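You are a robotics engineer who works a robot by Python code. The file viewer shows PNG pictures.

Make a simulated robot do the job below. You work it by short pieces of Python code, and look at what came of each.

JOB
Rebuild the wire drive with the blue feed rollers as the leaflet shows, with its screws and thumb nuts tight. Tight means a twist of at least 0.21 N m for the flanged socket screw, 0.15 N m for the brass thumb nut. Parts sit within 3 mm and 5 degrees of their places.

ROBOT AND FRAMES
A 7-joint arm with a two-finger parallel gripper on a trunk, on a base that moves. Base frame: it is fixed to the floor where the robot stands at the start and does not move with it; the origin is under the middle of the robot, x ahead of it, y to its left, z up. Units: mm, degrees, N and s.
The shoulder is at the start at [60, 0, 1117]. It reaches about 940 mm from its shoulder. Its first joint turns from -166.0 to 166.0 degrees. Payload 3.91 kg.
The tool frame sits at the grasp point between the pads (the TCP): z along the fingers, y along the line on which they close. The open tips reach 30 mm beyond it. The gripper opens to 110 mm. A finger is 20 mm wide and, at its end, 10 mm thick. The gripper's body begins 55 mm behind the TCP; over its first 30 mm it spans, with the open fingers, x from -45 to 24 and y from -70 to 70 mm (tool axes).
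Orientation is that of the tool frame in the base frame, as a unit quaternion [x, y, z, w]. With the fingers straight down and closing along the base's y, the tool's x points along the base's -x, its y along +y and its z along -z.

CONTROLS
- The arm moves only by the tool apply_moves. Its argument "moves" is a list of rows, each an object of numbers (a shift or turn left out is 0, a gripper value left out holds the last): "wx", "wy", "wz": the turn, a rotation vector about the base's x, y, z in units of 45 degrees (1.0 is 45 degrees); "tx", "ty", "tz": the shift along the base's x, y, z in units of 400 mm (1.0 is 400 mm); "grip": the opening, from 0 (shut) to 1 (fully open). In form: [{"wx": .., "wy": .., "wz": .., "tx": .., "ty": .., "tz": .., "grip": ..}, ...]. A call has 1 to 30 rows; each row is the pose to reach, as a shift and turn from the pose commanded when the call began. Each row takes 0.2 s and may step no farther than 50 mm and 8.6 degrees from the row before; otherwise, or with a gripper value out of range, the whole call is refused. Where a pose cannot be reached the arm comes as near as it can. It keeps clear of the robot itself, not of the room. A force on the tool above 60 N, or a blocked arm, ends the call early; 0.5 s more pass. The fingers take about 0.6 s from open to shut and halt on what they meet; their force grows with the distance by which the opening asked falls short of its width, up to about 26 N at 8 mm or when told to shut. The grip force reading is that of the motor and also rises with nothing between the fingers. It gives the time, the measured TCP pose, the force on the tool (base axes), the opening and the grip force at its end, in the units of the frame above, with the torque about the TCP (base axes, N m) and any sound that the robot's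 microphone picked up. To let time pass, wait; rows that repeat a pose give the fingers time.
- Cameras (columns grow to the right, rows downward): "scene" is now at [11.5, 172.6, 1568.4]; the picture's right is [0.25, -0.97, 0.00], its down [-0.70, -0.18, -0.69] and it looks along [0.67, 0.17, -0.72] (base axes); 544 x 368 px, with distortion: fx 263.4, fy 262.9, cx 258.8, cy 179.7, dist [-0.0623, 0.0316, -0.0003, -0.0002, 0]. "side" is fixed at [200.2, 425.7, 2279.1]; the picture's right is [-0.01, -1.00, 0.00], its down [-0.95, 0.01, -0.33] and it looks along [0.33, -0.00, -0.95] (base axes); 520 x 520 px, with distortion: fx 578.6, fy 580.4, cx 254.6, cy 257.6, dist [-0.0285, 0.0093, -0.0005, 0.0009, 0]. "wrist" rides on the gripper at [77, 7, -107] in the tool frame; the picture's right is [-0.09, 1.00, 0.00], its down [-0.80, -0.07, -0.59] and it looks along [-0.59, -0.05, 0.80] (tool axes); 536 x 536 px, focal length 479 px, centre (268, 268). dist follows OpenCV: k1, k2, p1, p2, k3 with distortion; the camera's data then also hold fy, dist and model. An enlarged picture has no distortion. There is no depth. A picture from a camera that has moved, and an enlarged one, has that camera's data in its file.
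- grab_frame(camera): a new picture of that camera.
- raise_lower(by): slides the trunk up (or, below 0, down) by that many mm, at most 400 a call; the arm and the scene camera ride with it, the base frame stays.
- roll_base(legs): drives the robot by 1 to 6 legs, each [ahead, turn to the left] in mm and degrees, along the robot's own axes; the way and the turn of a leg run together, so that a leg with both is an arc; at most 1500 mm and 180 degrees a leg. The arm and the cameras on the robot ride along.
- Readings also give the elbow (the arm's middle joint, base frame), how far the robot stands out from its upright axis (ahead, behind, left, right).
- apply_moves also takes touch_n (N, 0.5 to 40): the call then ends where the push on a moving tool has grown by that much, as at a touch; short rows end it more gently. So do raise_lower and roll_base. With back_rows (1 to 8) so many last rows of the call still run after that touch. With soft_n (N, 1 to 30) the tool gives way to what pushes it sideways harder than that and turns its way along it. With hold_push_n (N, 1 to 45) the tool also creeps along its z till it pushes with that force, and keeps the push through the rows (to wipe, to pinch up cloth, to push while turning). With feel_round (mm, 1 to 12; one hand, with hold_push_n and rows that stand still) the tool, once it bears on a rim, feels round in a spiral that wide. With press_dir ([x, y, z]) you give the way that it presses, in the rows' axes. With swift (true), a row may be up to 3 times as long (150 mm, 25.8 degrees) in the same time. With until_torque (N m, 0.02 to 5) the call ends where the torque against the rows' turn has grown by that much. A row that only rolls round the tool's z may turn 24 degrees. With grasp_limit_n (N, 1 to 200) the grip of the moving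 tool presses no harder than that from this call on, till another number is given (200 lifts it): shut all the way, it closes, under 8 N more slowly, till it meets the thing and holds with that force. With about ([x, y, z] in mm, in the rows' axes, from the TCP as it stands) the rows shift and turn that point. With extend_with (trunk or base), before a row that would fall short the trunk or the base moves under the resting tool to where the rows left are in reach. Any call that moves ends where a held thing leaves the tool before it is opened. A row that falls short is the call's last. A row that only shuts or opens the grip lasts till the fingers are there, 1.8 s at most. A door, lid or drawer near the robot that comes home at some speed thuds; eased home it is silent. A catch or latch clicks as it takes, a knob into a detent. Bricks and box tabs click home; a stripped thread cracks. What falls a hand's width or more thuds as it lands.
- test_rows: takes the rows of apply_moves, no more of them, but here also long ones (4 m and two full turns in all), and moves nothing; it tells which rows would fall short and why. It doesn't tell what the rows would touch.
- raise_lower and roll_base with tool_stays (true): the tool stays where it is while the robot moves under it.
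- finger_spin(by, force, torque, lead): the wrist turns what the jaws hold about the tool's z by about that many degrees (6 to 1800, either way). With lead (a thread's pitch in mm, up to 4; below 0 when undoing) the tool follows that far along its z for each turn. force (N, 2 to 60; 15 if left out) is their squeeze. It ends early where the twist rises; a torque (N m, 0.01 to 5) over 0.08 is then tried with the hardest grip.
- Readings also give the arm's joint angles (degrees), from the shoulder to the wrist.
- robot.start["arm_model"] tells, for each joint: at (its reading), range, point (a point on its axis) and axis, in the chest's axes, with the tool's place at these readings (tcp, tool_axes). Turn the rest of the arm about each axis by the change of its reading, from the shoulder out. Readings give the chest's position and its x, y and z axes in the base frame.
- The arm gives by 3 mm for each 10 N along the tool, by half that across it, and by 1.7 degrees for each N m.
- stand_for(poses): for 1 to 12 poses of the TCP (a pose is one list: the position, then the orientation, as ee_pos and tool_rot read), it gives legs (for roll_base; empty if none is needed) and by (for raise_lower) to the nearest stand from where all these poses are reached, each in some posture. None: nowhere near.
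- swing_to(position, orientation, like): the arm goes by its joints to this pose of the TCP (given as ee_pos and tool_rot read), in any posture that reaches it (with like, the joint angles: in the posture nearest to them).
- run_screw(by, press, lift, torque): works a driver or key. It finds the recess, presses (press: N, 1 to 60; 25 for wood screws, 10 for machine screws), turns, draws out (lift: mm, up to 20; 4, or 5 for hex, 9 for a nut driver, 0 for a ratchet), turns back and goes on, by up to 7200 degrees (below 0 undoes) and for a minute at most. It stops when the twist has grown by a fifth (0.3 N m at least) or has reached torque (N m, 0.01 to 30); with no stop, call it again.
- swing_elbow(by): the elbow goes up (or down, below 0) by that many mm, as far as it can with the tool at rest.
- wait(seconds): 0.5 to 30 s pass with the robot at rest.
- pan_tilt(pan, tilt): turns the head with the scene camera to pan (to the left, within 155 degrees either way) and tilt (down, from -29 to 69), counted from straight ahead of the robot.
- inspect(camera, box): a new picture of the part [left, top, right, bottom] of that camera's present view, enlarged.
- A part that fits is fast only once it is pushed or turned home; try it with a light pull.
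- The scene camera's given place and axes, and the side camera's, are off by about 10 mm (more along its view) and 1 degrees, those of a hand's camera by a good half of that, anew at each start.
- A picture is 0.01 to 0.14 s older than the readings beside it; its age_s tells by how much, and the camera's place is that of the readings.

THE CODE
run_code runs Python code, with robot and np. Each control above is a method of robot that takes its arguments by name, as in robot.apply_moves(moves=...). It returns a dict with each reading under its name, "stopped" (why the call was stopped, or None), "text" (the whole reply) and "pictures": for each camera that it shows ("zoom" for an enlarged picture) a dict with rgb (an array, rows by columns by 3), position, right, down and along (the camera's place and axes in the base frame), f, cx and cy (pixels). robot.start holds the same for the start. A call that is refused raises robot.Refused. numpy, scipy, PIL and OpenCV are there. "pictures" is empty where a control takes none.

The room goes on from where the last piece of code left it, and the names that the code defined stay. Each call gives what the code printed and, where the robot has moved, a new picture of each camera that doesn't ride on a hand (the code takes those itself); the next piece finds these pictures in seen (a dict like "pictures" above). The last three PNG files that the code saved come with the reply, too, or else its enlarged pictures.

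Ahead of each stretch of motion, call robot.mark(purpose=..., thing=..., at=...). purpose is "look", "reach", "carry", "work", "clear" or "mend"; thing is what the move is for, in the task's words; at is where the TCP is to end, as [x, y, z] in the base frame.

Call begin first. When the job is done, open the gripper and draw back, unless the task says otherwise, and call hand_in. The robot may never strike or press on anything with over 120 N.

Request:
begin()

```text
The code runs in /workdir/runs/start0.
t: 0.0
ee_pos: [421.8, 96.8, 1183.8]
tool_rot: [0.001, 1.0, 0.0, 0.0]
wrist_force: [-0.7, -1.0, -0.2]
ft_torque: [-0.02, 0.0, 0.01]
width: 109.7
gripper_force: 0.1
joint angles: [-7.0, 0.2, 7.8, 113.7, 0.0, 66.1, 14.9]
elbow: [98.7, 14.5, 1496.5]
trunk travel left (down, up): [-562.0, 48.0]
robot x, y, heading: [3.3, -2.2, -0.3]
stands out: [471.0, 250.0, 262.0, 258.0]
chest position: [-0.3, 0.7, 1117.6]
chest axes: [[1.0, 0.0, 0.0], [0.0, 1.0, -0.0001], [0.0, 0.0001, 1.0]]
head pan, tilt: [14.3, 46.2]
at 0 s; pictures: scene, side
```

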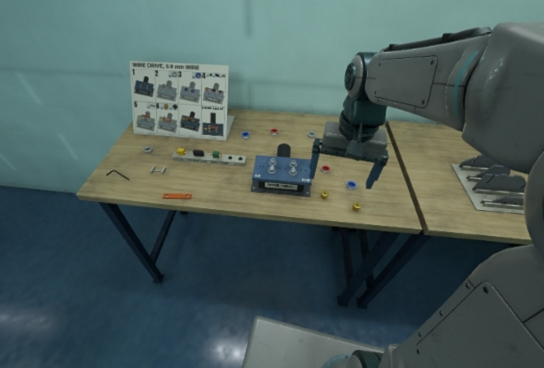

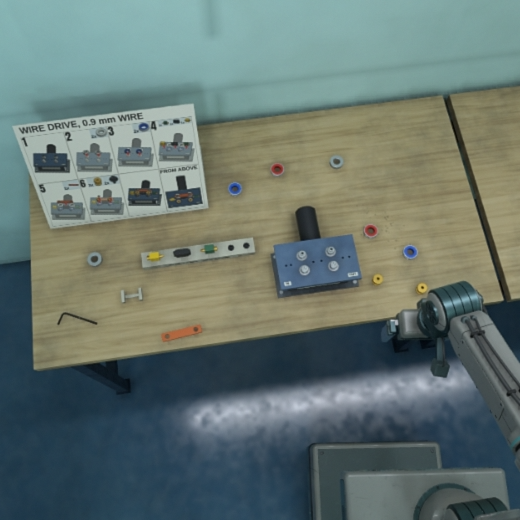

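```python
from PIL import Image
import cv2, json
print(robot.start.keys())
print(robot.start["arm_model"])
def sv(p,name,scale=1):
    im=Image.fromarray(np.asarray(p['rgb']).astype(np.uint8))
    if scale!=1: im=im.resize((int(im.width*scale),int(im.height*scale)),Image.LANCZOS)
    im.save(name)
r=robot.inspect(camera='side',box=[5,95,215,235])
print(r['text']); z=r['pictures']['zoom']; print(z['rgb'].shape, {k:v for k,v in z.items() if k!='rgb'})
sv(z,'a.png')
r=robot.inspect(camera='scene',box=[125,55,235,145])
z=r['pictures']['zoom']; sv(z,'b.png')
```

```text
dict_keys(['stopped', 'text', 't', 'ee_pos', 'tool_rot', 'wrist_force', 'ft_torque', 'width', 'gripper_force', 'joint angles', 'elbow', 'trunk travel left (down, up)', 'robot x, y, heading', 'stands out', 'chest position', 'chest axes', 'head pan, tilt', 'pictures', 'arm_model'])
{'at': [-7.04, 0.23, 7.81, 113.71, -0.04, 66.06, 14.87], 'range': [[-164.0, 164.0], [-84.0, 118.0], [-147.0, 147.0], [2.0, 147.0], [-164.0, 164.0], [-115.0, 115.0], [-172.0, 172.0]], 'point': [[60.0, -0.1, -159.9], [60.0, -0.1, 0.1], [60.4, -0.1, 114.1], [98.0, 9.7, 379.9], [211.8, 39.9, 369.0], [422.1, 95.7, 272.5], [422.1, 95.7, 202.5]], 'axis': [[0.0, 0.0001, -1.0], [-0.1226, 0.9925, 0.0001], [0.004, 0.0004, 1.0], [-0.2563, 0.9666, 0.0006], [0.8834, 0.2345, -0.4057], [-0.2566, 0.9665, 0.0], [0.0001, 0.0, -1.0]], 'slides': [False, False, False, False, False, False, False], 'tcp': [422.1, 95.7, 67.5], 'tool_axes': [[-1.0, 0.0001, -0.0001], [0.0001, 1.0, 0.0], [0.0001, 0.0, -1.0]]}
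2.45 times; it has an f, cx and cy of its own
(520, 520, 3) {'position': array([ 200.2,  425.7, 2279.1]), 'right': array([-0.0055, -1.    ,  0.    ]), 'down': array([-0.9451,  0.0052, -0.3268]), 'along': array([ 0.3268, -0.0018, -0.9451]), 'f': 1419.2, 'cx': 617.2, 'cy': 487.7, 'age_s': 0.065}
at 0 s; pictures: a.png, b.png
```

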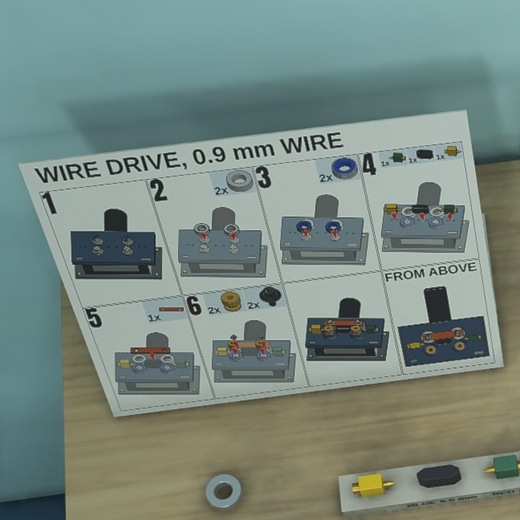

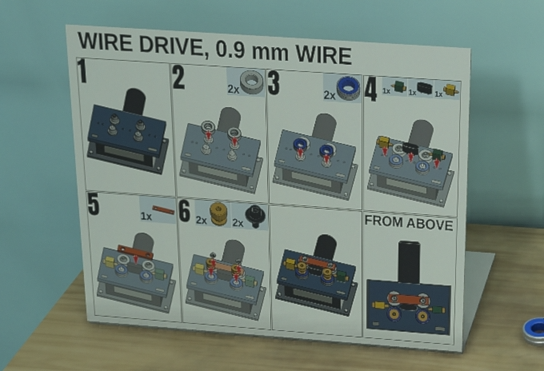

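```python
def zoom(cam,box):
    return robot.inspect(camera=cam,box=[float(b) for b in box])['pictures']['zoom']
def mosaic(ims,cols,name,size=None):
    ims=[np.asarray(i['rgb'] if isinstance(i,dict) else i).astype(np.uint8) for i in ims]
    if size: ims=[cv2.resize(i,(size,int(size*i.shape[0]/i.shape[1])),interpolation=cv2.INTER_CUBIC) for i in ims]
    h=max(i.shape[0] for i in ims); w=max(i.shape[1] for i in ims)
    rows=(len(ims)+cols-1)//cols
    M=np.zeros((rows*h,cols*w,3),np.uint8)
    for k,i in enumerate(ims):
        M[(k//cols)*h:(k//cols)*h+i.shape[0],(k%cols)*w:(k%cols)*w+i.shape[1]]=i
    Image.fromarray(M).save(name)
def zc(cam,x,y,s): return zoom(cam,[x-s/2,y-s/2,x+s/2,y+s/2])
ps=[zc('side',x,y,56) for x,y in [(50,158),(93,152),(135,146),(177,141),(66,203),(106,198),(144,194),(183,188)]]
mosaic(ps[:4],2,'a.png',700); mosaic(ps[4:],2,'b.png',700)
```

```text
at 0 s; pictures: a.png, b.png
```

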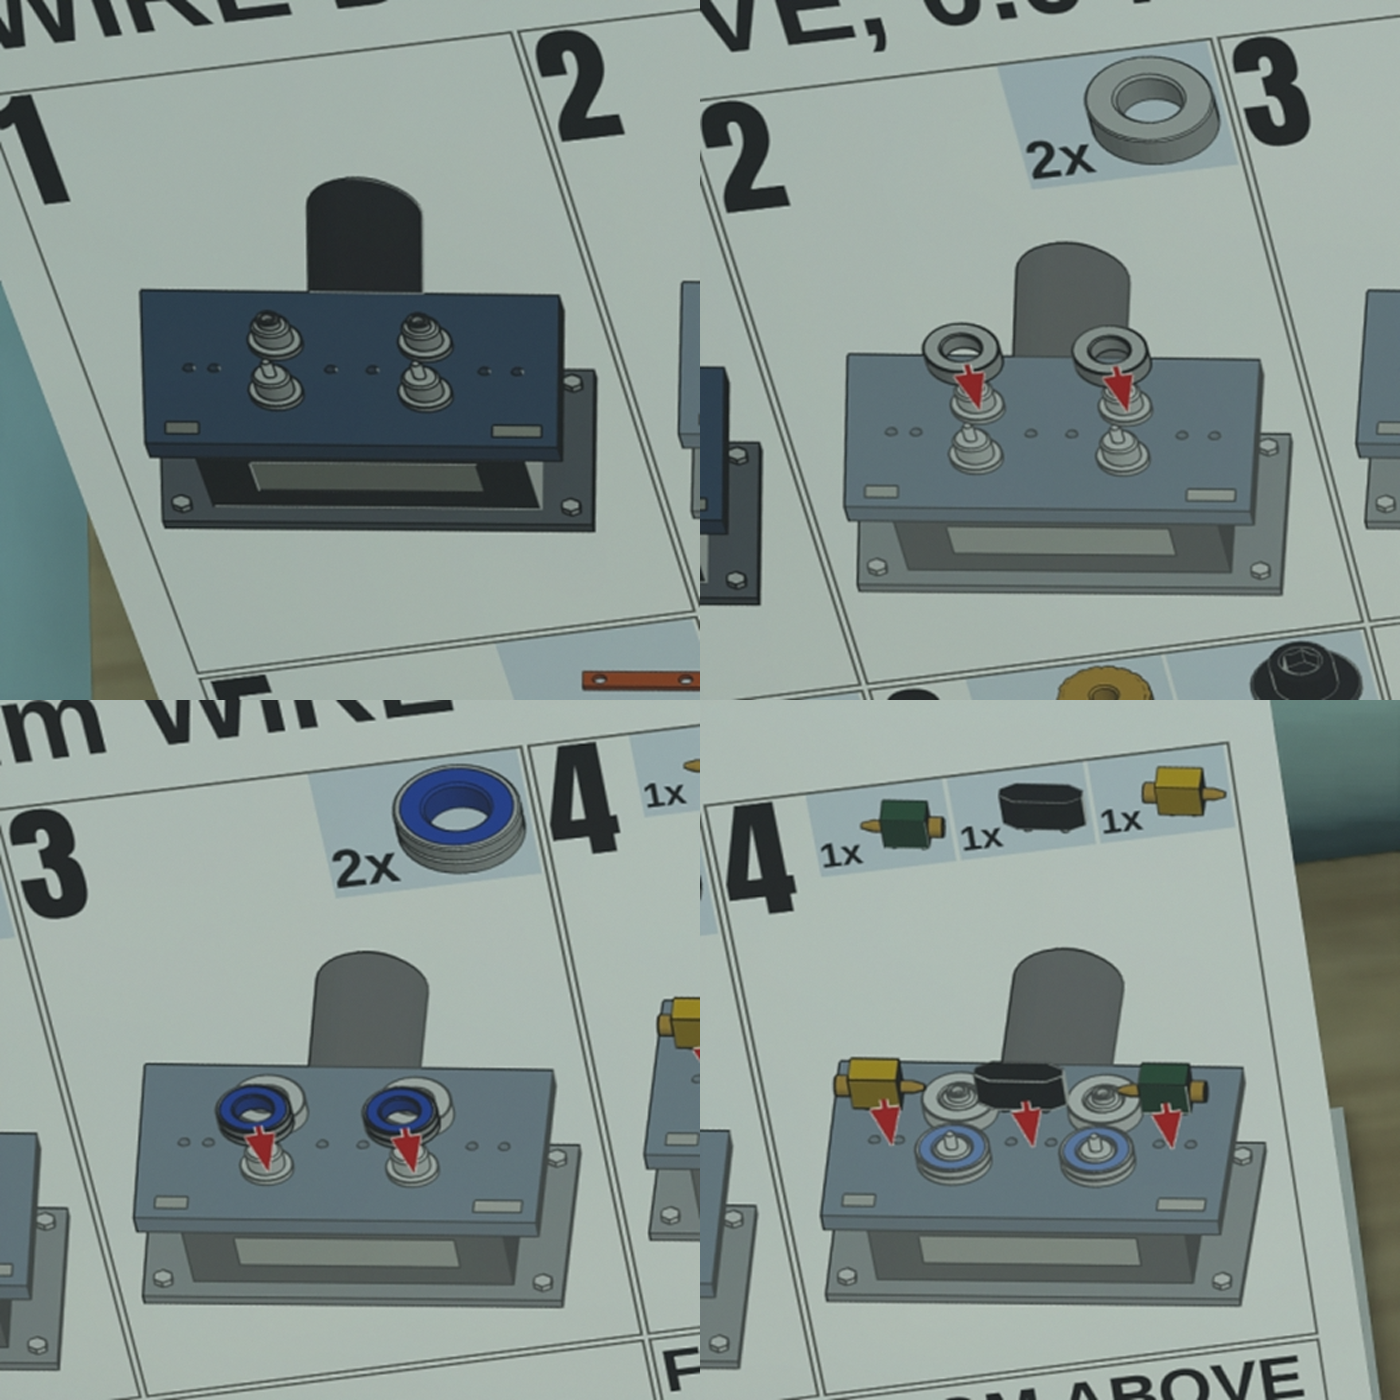

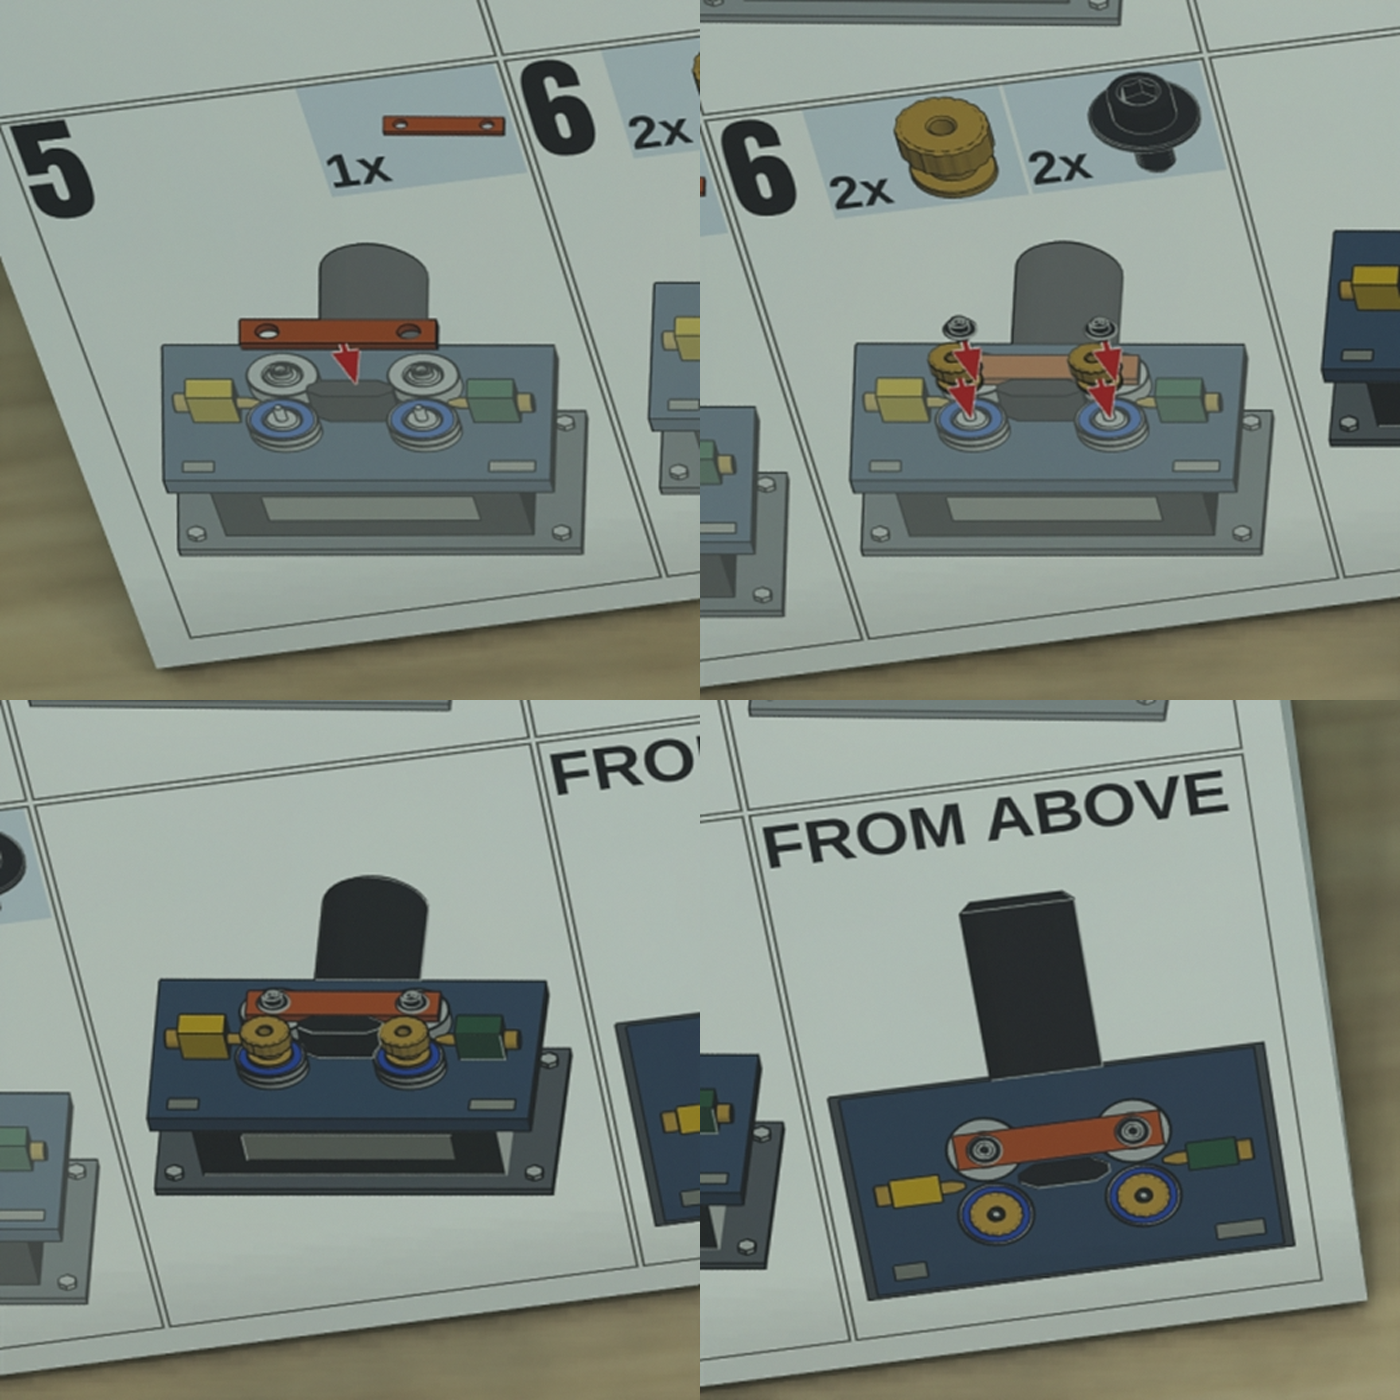

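```python
ps=[zc('side',316,258,100),zc('side',170,254,70),zc('side',228,248,60),zc('side',395,260,90)]
mosaic(ps,2,'a.png',750)
ps=[zc('side',256,180,70),zc('side',336,162,40),zc('side',105,285,100),zc('side',182,333,56)]
mosaic(ps,2,'b.png',750)
ps=[zoom('scene',[240,140,330,200]),zoom('scene',[165,135,255,180]),zoom('scene',[300,155,390,220]),zoom('scene',[98,140,198,205])]
mosaic(ps,2,'c.png',750)
```

```text
at 0 s; pictures: a.png, b.png, c.png
```

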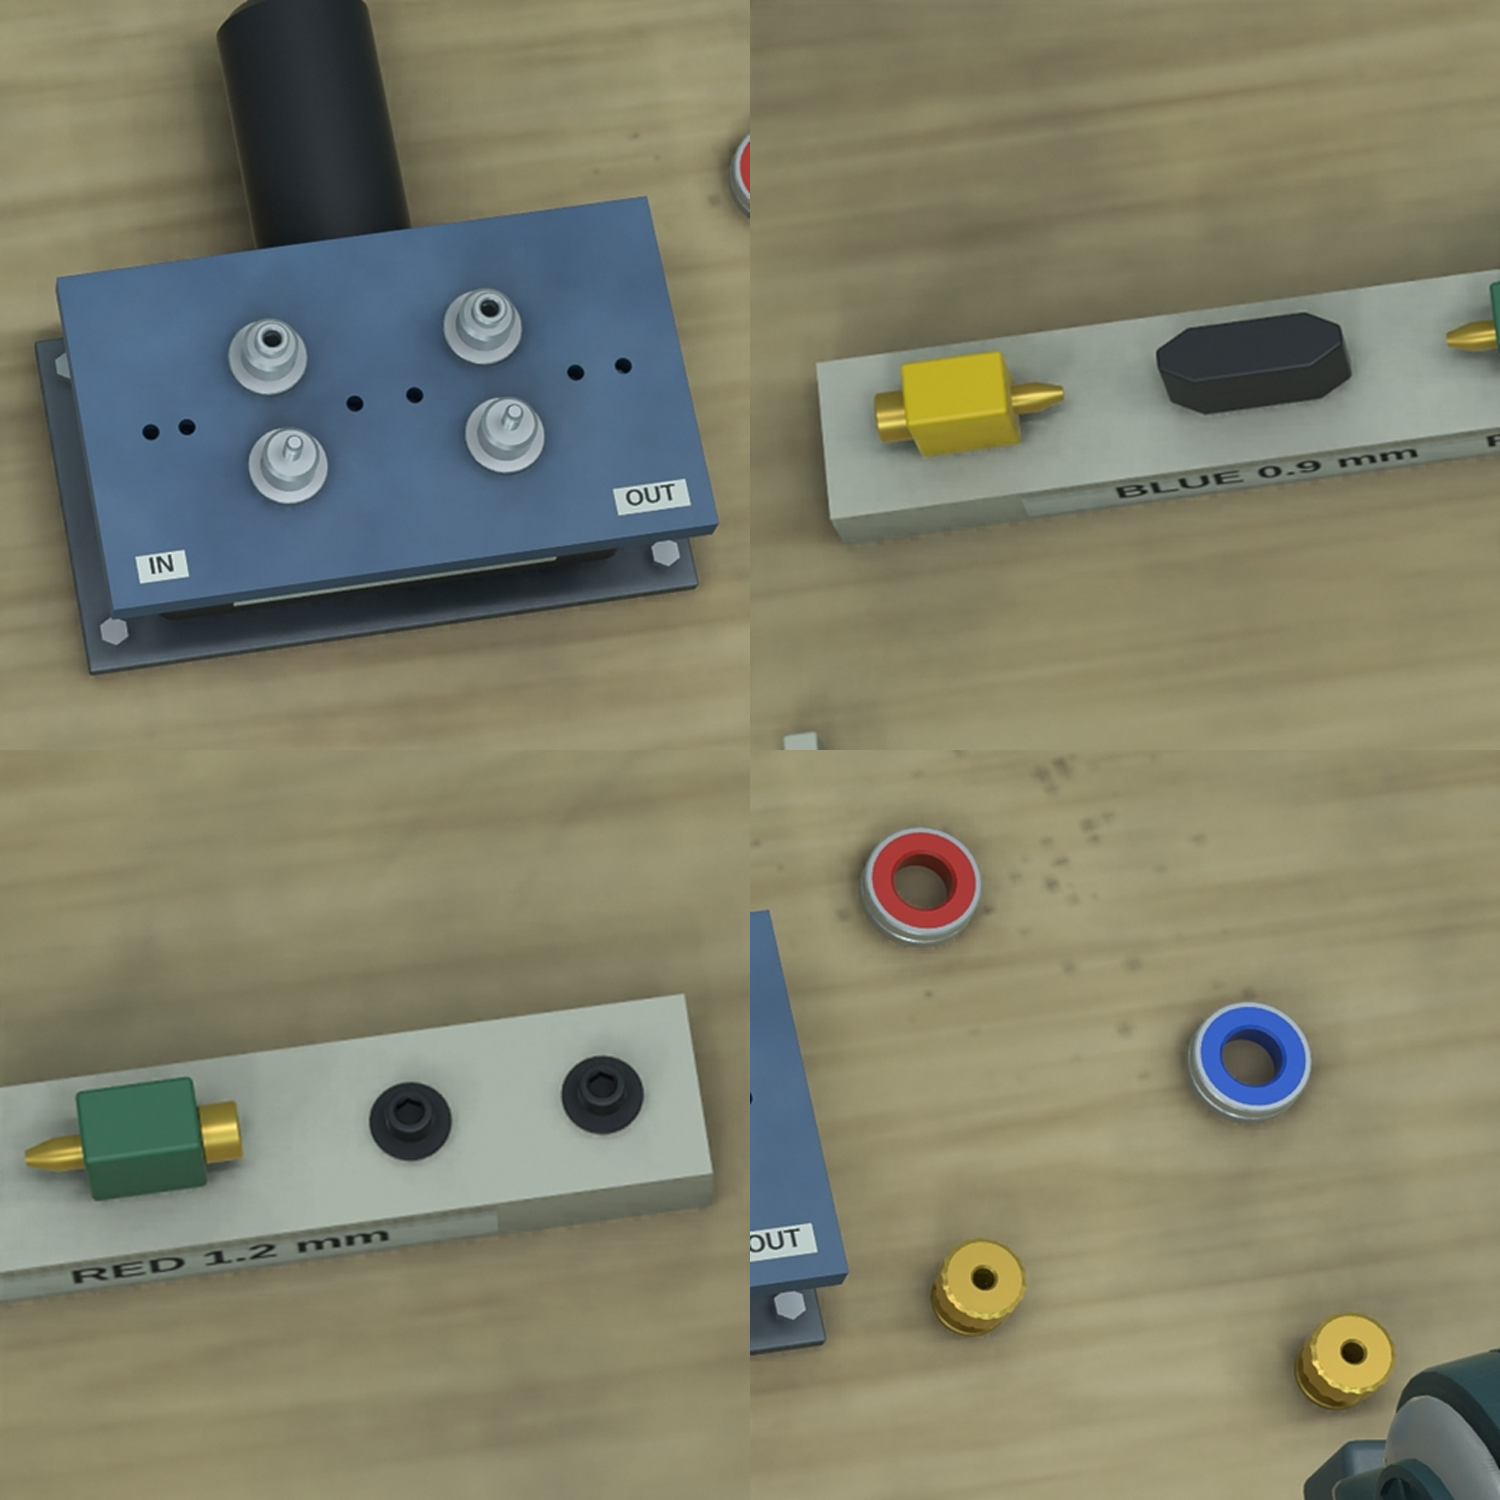

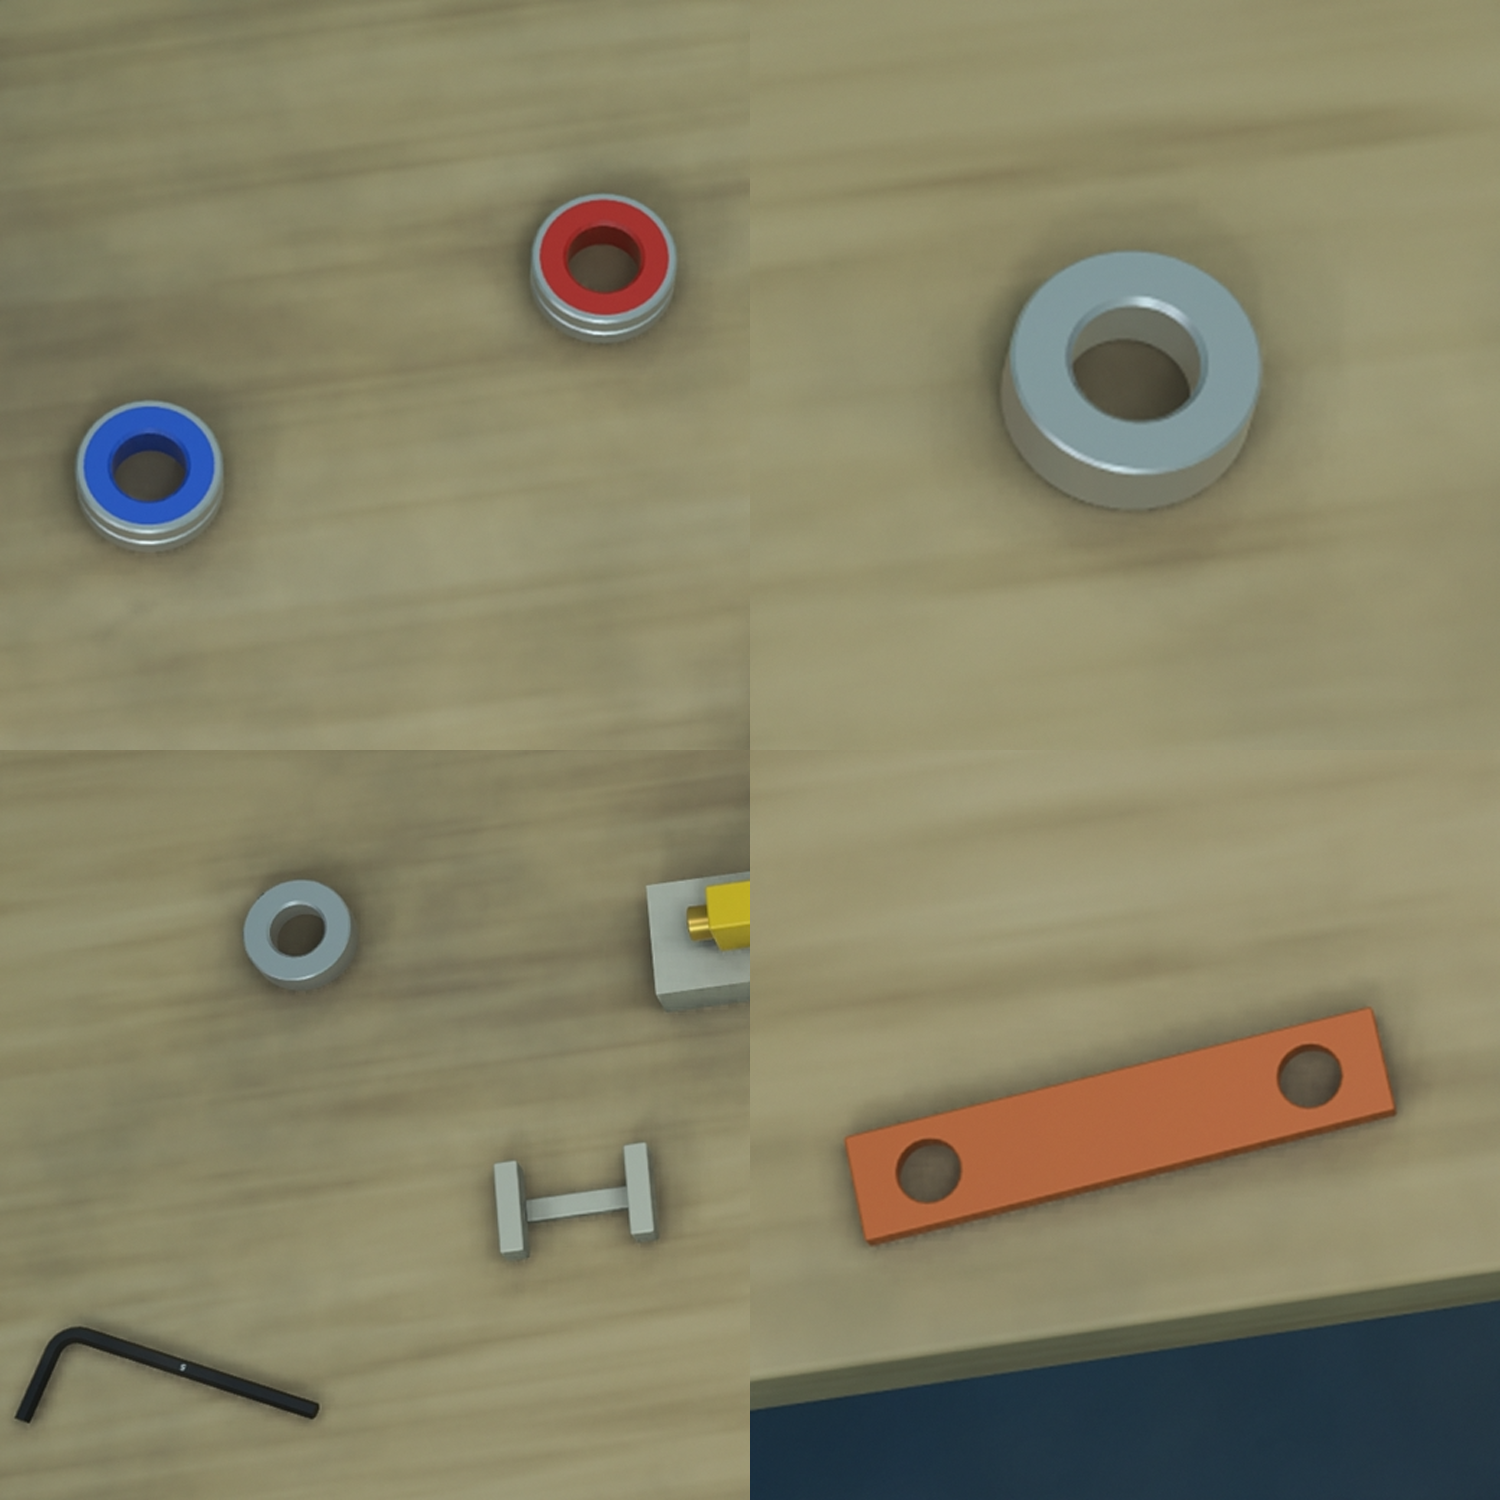

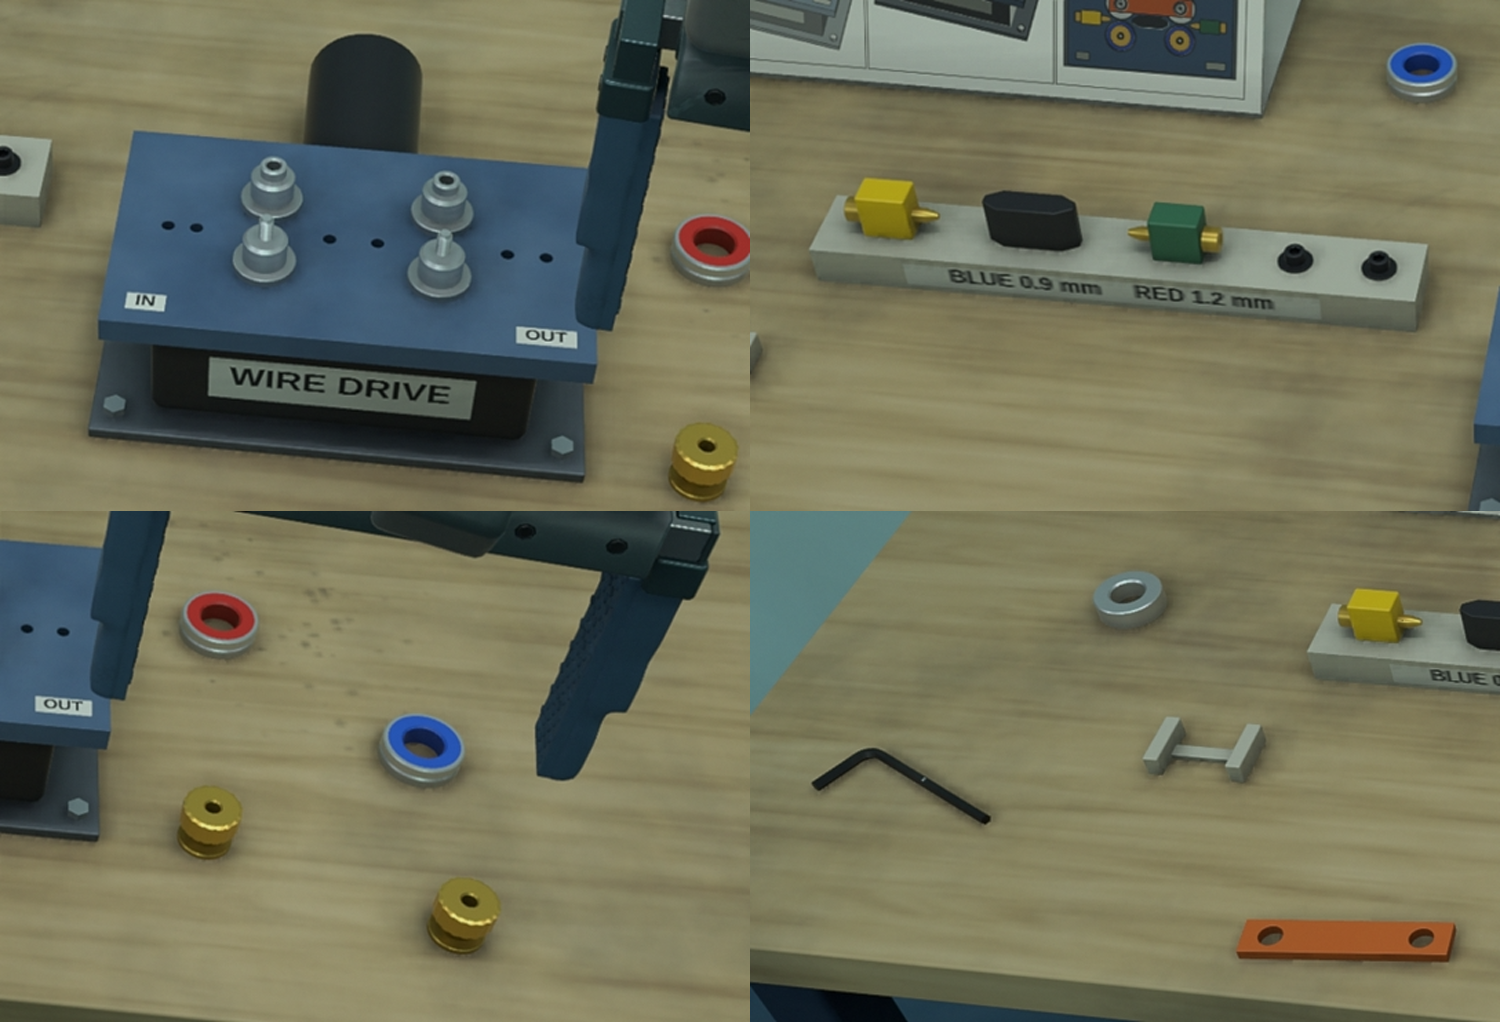

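```python
r=robot.grab_frame(camera='wrist'); w=r['pictures']['wrist']; print({k:v for k,v in w.items() if k!='rgb'})
sv(w,'a.png',2)
for c in ['scene','side']:
    print({k:v for k,v in robot.start['pictures'][c].items() if k!='rgb'})
ps=[zc('side',132,295,40),zc('side',78,318,50),zoom('scene',[143,160,173,180]),zoom('scene',[100,163,136,187])]
mosaic(ps,2,'b.png',700)
```

```text
{'position': array([ 344.2,  101.2, 1292.1]), 'right': array([9.020e-02, 9.959e-01, 3.000e-04]), 'down': array([ 0.8007, -0.0727,  0.5947]), 'along': array([ 0.5923, -0.0534, -0.8039]), 'f': 478.9, 'cx': 268.0, 'cy': 268.0, 'age_s': 0.041}
{'position': array([  11.5,  172.6, 1568.4]), 'right': array([ 2.466e-01, -9.691e-01,  1.000e-04]), 'down': array([-0.6998, -0.1781, -0.6917]), 'along': array([ 0.6704,  0.1705, -0.7222]), 'f': 263.4, 'cx': 258.8, 'cy': 179.7, 'fy': 262.9, 'dist': array([-0.0623,  0.0316, -0.0003, -0.0002,  0.    ]), 'model': 'radial', 'age_s': 0.043}
{'position': array([ 200.2,  425.7, 2279.1]), 'right': array([-0.0055, -1.    ,  0.    ]), 'down': array([-0.9451,  0.0052, -0.3268]), 'along': array([ 0.3268, -0.0018, -0.9451]), 'f': 578.6, 'cx': 254.6, 'cy': 257.6, 'fy': 580.4, 'dist': array([-0.0285,  0.0093, -0.0005,  0.0009,  0.    ]), 'model': 'radial', 'age_s': 0.065}
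at 0 s; pictures: a.png, b.png
```

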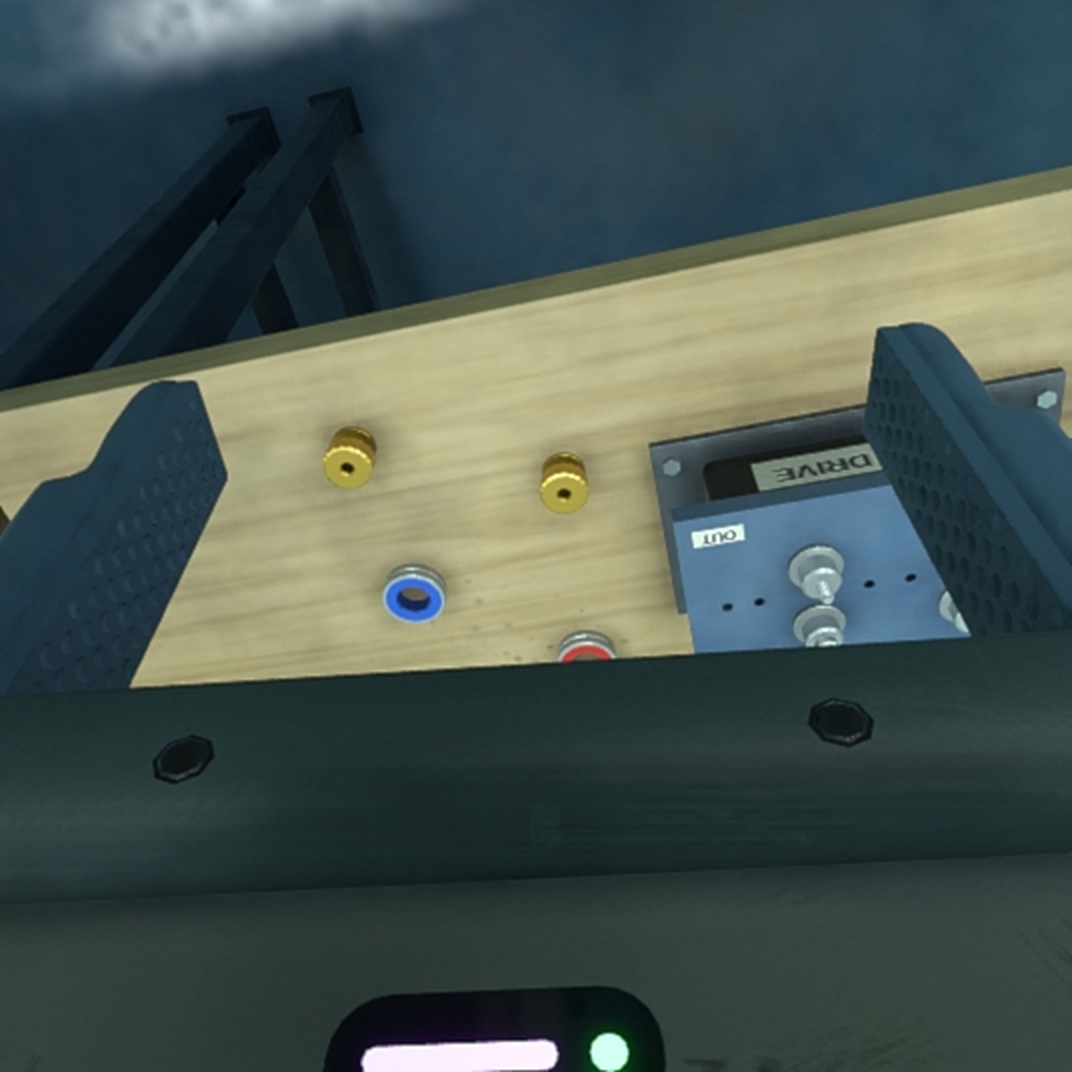

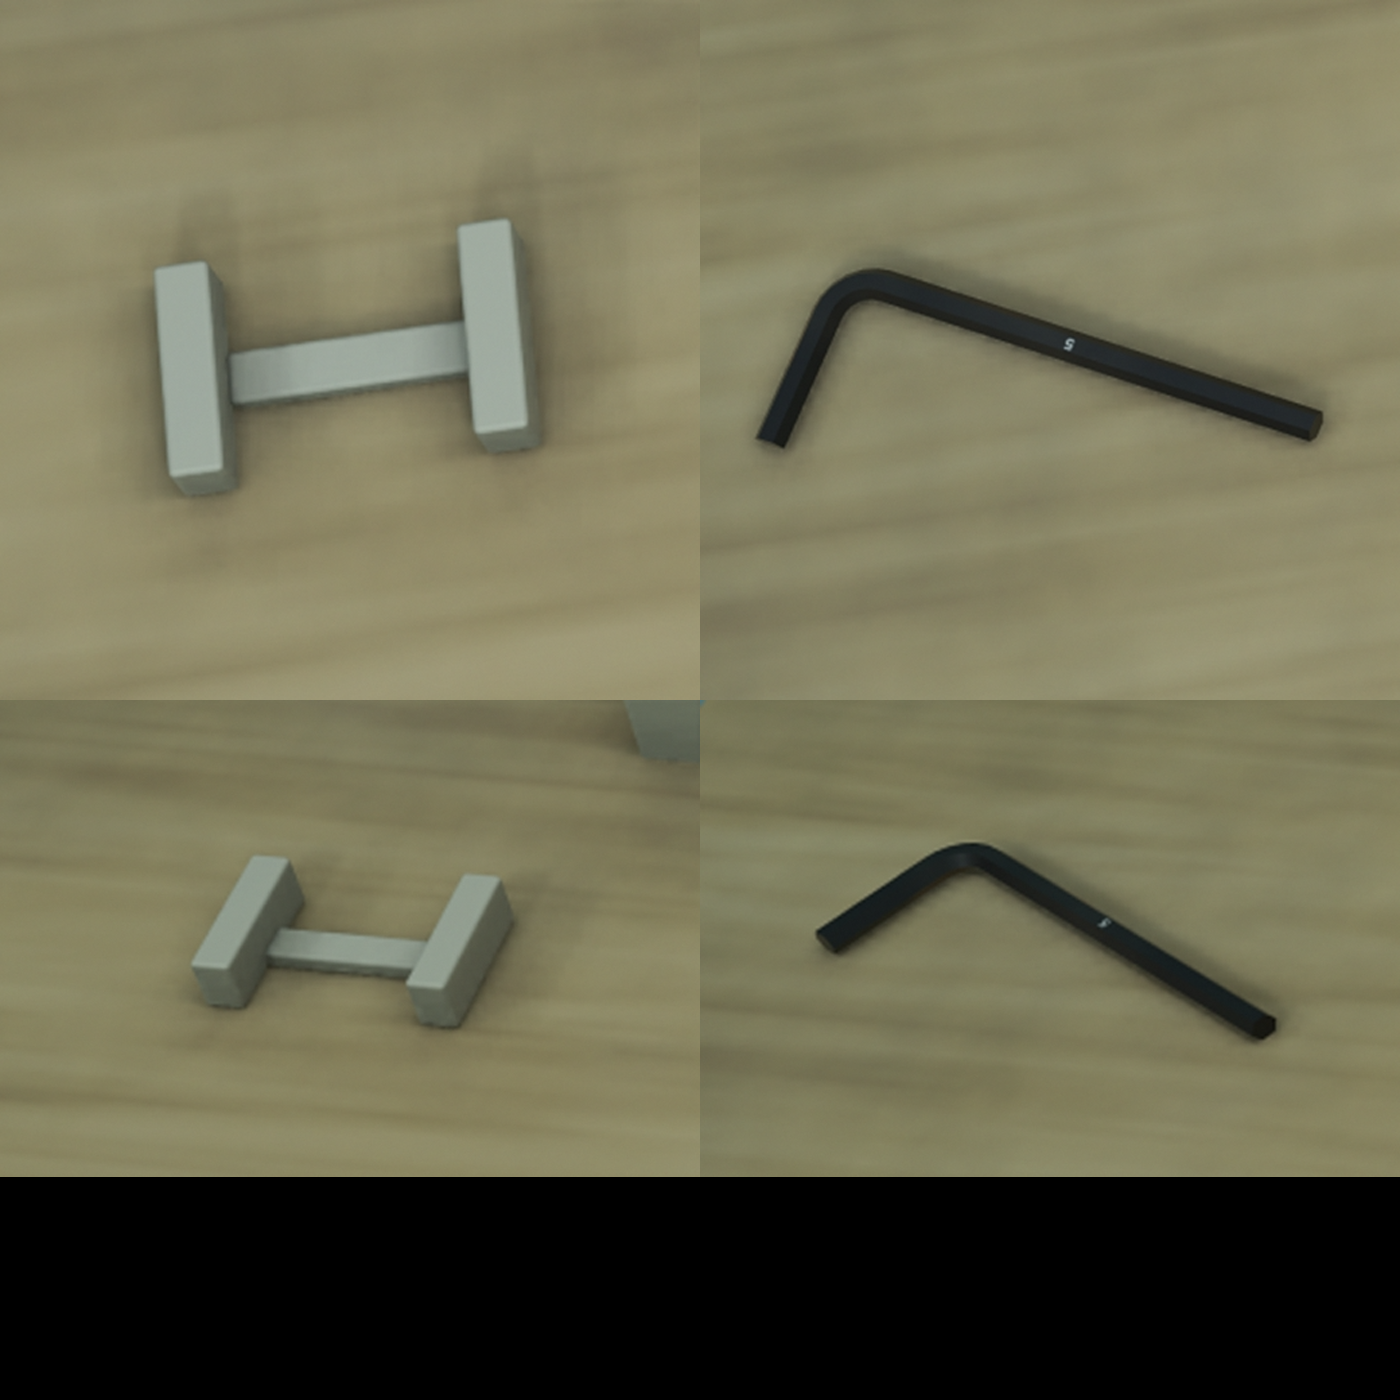

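```python
from scipy.spatial.transform import Rotation as Rot
from scipy.optimize import least_squares
np.set_printoptions(precision=2,suppress=True,linewidth=160)
def camR(p):
    M=np.array([p['right'],p['down'],p['along']],float).T
    U,_,Vt=np.linalg.svd(M); return U@Vt
def nrm(p,u,v): return np.array([(u-p['cx'])/p['f'],(v-p['cy'])/p['f']])
def ray0(p,u,v):
    d=camR(p)@np.r_[nrm(p,u,v),1]; return np.array(p['position'],float),d/np.linalg.norm(d)
def tri(rays):
    A=np.zeros((3,3));b=np.zeros(3)
    for o,d in rays:
        P=np.eye(3)-np.outer(d,d);A+=P;b+=P@o
    X=np.linalg.solve(A,b)
    return X,[np.linalg.norm(np.cross(X-o,d)) for o,d in rays]
S={'drive':zc('side',316,258,100),'rackL':zc('side',170,254,70),'rackR':zc('side',228,248,60),'right':zc('side',395,260,90),'far':zc('side',256,180,70),'g2':zc('side',336,162,40),'left':zc('side',105,285,100),'bar':zc('side',182,333,56)}
C={'drive':zoom('scene',[240,140,330,200]),'rack':zoom('scene',[165,135,255,180]),'right':zoom('scene',[300,155,390,220]),'left':zoom('scene',[98,140,198,205]),'far':zoom('scene',[235,110,325,160])}
def k(p,u,v,W=750):
    s=p['rgb'].shape[1]/W; return (p,(u+.5)*s-.5,(v+.5)*s-.5)
pts={
'h1':[k(S['drive'],151,432),k(C['drive'],168,225)],
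'h6':[k(S['drive'],623,366),k(C['drive'],546,258),k(w,727,607,1072)],
'h3':[k(S['drive'],355,403),k(C['drive'],329,239),k(w,910,577,1072)],
'RL':[k(S['drive'],272,338),k(C['drive'],274,165)],
'RR':[k(S['drive'],489,308),k(C['drive'],446,181)],
'FL':[k(S['drive'],294,442),k(C['drive'],266,220)],
'FR':[k(S['drive'],514,411),k(C['drive'],445,235)],
'nut1':[k(S['right'],984-750,1278-750),k(C['right'],213,807-511),k(w,564,493,1072)],
'nut2':[k(S['right'],1352-750,1352-750),k(C['right'],470,901-511),k(w,347,467,1072)],
'blueR':[k(S['right'],1252-750,1056-750),k(C['right'],424,741-511),k(w,413,599,1072)],
'blueF':[k(S['far'],149,465),k(C['rack'],1422-750,64)],
'greyL':[k(S['left'],297,929-750),k(C['left'],1128-750,592-511)],
'scr1':[k(S['rackR'],409,1110-750),k(C['rack'],1296-750,250)],
'scr2':[k(S['rackR'],602,1084-750),k(C['rack'],1380-750,257)],
'barL':[k(S['bar'],928-750,1170-750),k(C['left'],1270-750,936-511)],
'barR':[k(S['bar'],1309-750,1075-750),k(C['left'],1421-750,938-511)],
'key5':[k(S['left'],183,1366-750),k(C['left'],923-750,778-511)],
'baseFL':[k(S['drive'],90,675),k(C['drive'],89,436)],
}
for n,o in pts.items():
    X,e=tri([ray0(*a) for a in o]); print(n,X,np.array(e))
```

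```text
h1 [643.76 338.15 949.13] [9.73 9.73]
h6 [673.34 178.03 928.27] [12.06 11.97 11.38]
h3 [663.59 267.9  925.74] [11.92 12.95 10.48]
RL [668.   299.65 969.91] [9.7 9.7]
RR [677.34 229.7  969.08] [9.16 9.16]
FL [631.52 294.65 973.54] [9.18 9.18]
FR [640.65 224.43 973.93] [8.87 8.87]
nut1 [626.05 100.48 886.76] [11.72 10.27 12.59]
nut2 [594.4   -4.93 897.94] [11.65  7.22 12.35]
blueR [697.56   9.69 879.14] [12.25  9.91 13.81]
blueF [879.44 463.58 891.76] [11.96 11.96]
greyL [688.74 821.28 891.08] [13.1 13.1]
scr1 [710.44 473.44 905.9 ] [11.53 11.53]
scr2 [715.27 434.38 906.27] [11.28 11.28]
barL [489.33 629.69 882.57] [11.31 11.31]
barR [505.69 560.28 883.28] [10.92 10.92]
key5 [538.59 849.22 884.17] [12.57 12.57]
baseFL [581.79 356.45 880.33] [9.97 9.97]
at 0 s; pictures: 039_zoom.png, 040_zoom.png, 041_zoom.png
```

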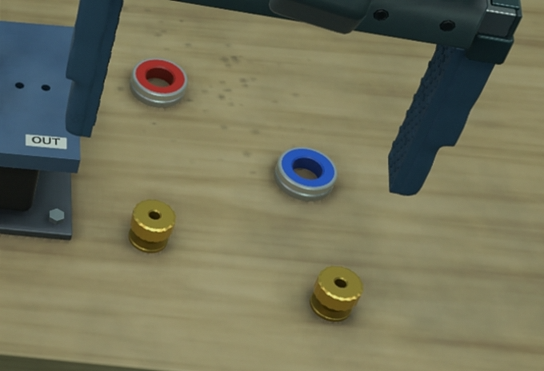

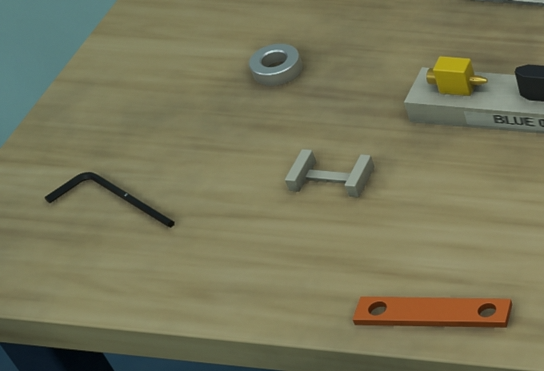

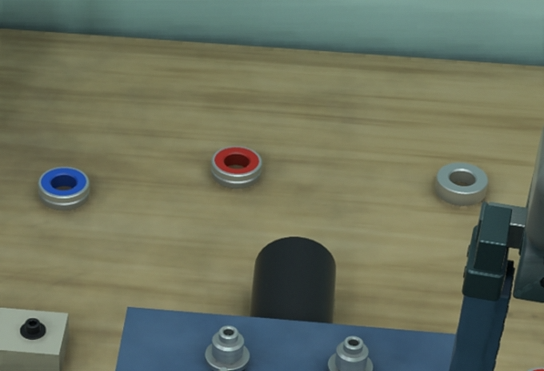

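```python
r=robot.grab_frame(camera='wrist'); print(r.keys(), r['text'])
def q_down(yaw): return (Rot.from_euler('z',yaw,degrees=True)*Rot.from_quat([0,1,0,0]))
q=list(q_down(7).as_quat())
P=[[689,821,905],[945,190,905],[945,190,1000],[879,464,905],[698,10,905],[594,-5,905],[497,595,900],[539,849,900],[655,260,1050]]
print(robot.stand_for(poses=[p+q for p in P]))
a=zoom('scene',[70,170,430,368]); sv(a,'a.png',2)
b=zoom('side',[270,270,520,520]); sv(b,'b.png',2)
c=zoom('side',[20,250,270,500]); sv(c,'c.png',2)
```

```text
dict_keys(['stopped', 'text', 'taken', 'pictures']) taken
{'stopped': None, 'text': 'legs: [[0.0, 33.7], [540.8, 0.0], [0.0, -33.7]]\nby: -200.0', 'legs': [[0.0, 33.7], [540.8, 0.0], [0.0, -33.7]], 'by': -200.0, 'pictures': {}}
at 0 s; pictures: scene, side, a.png, b.png, c.png
```

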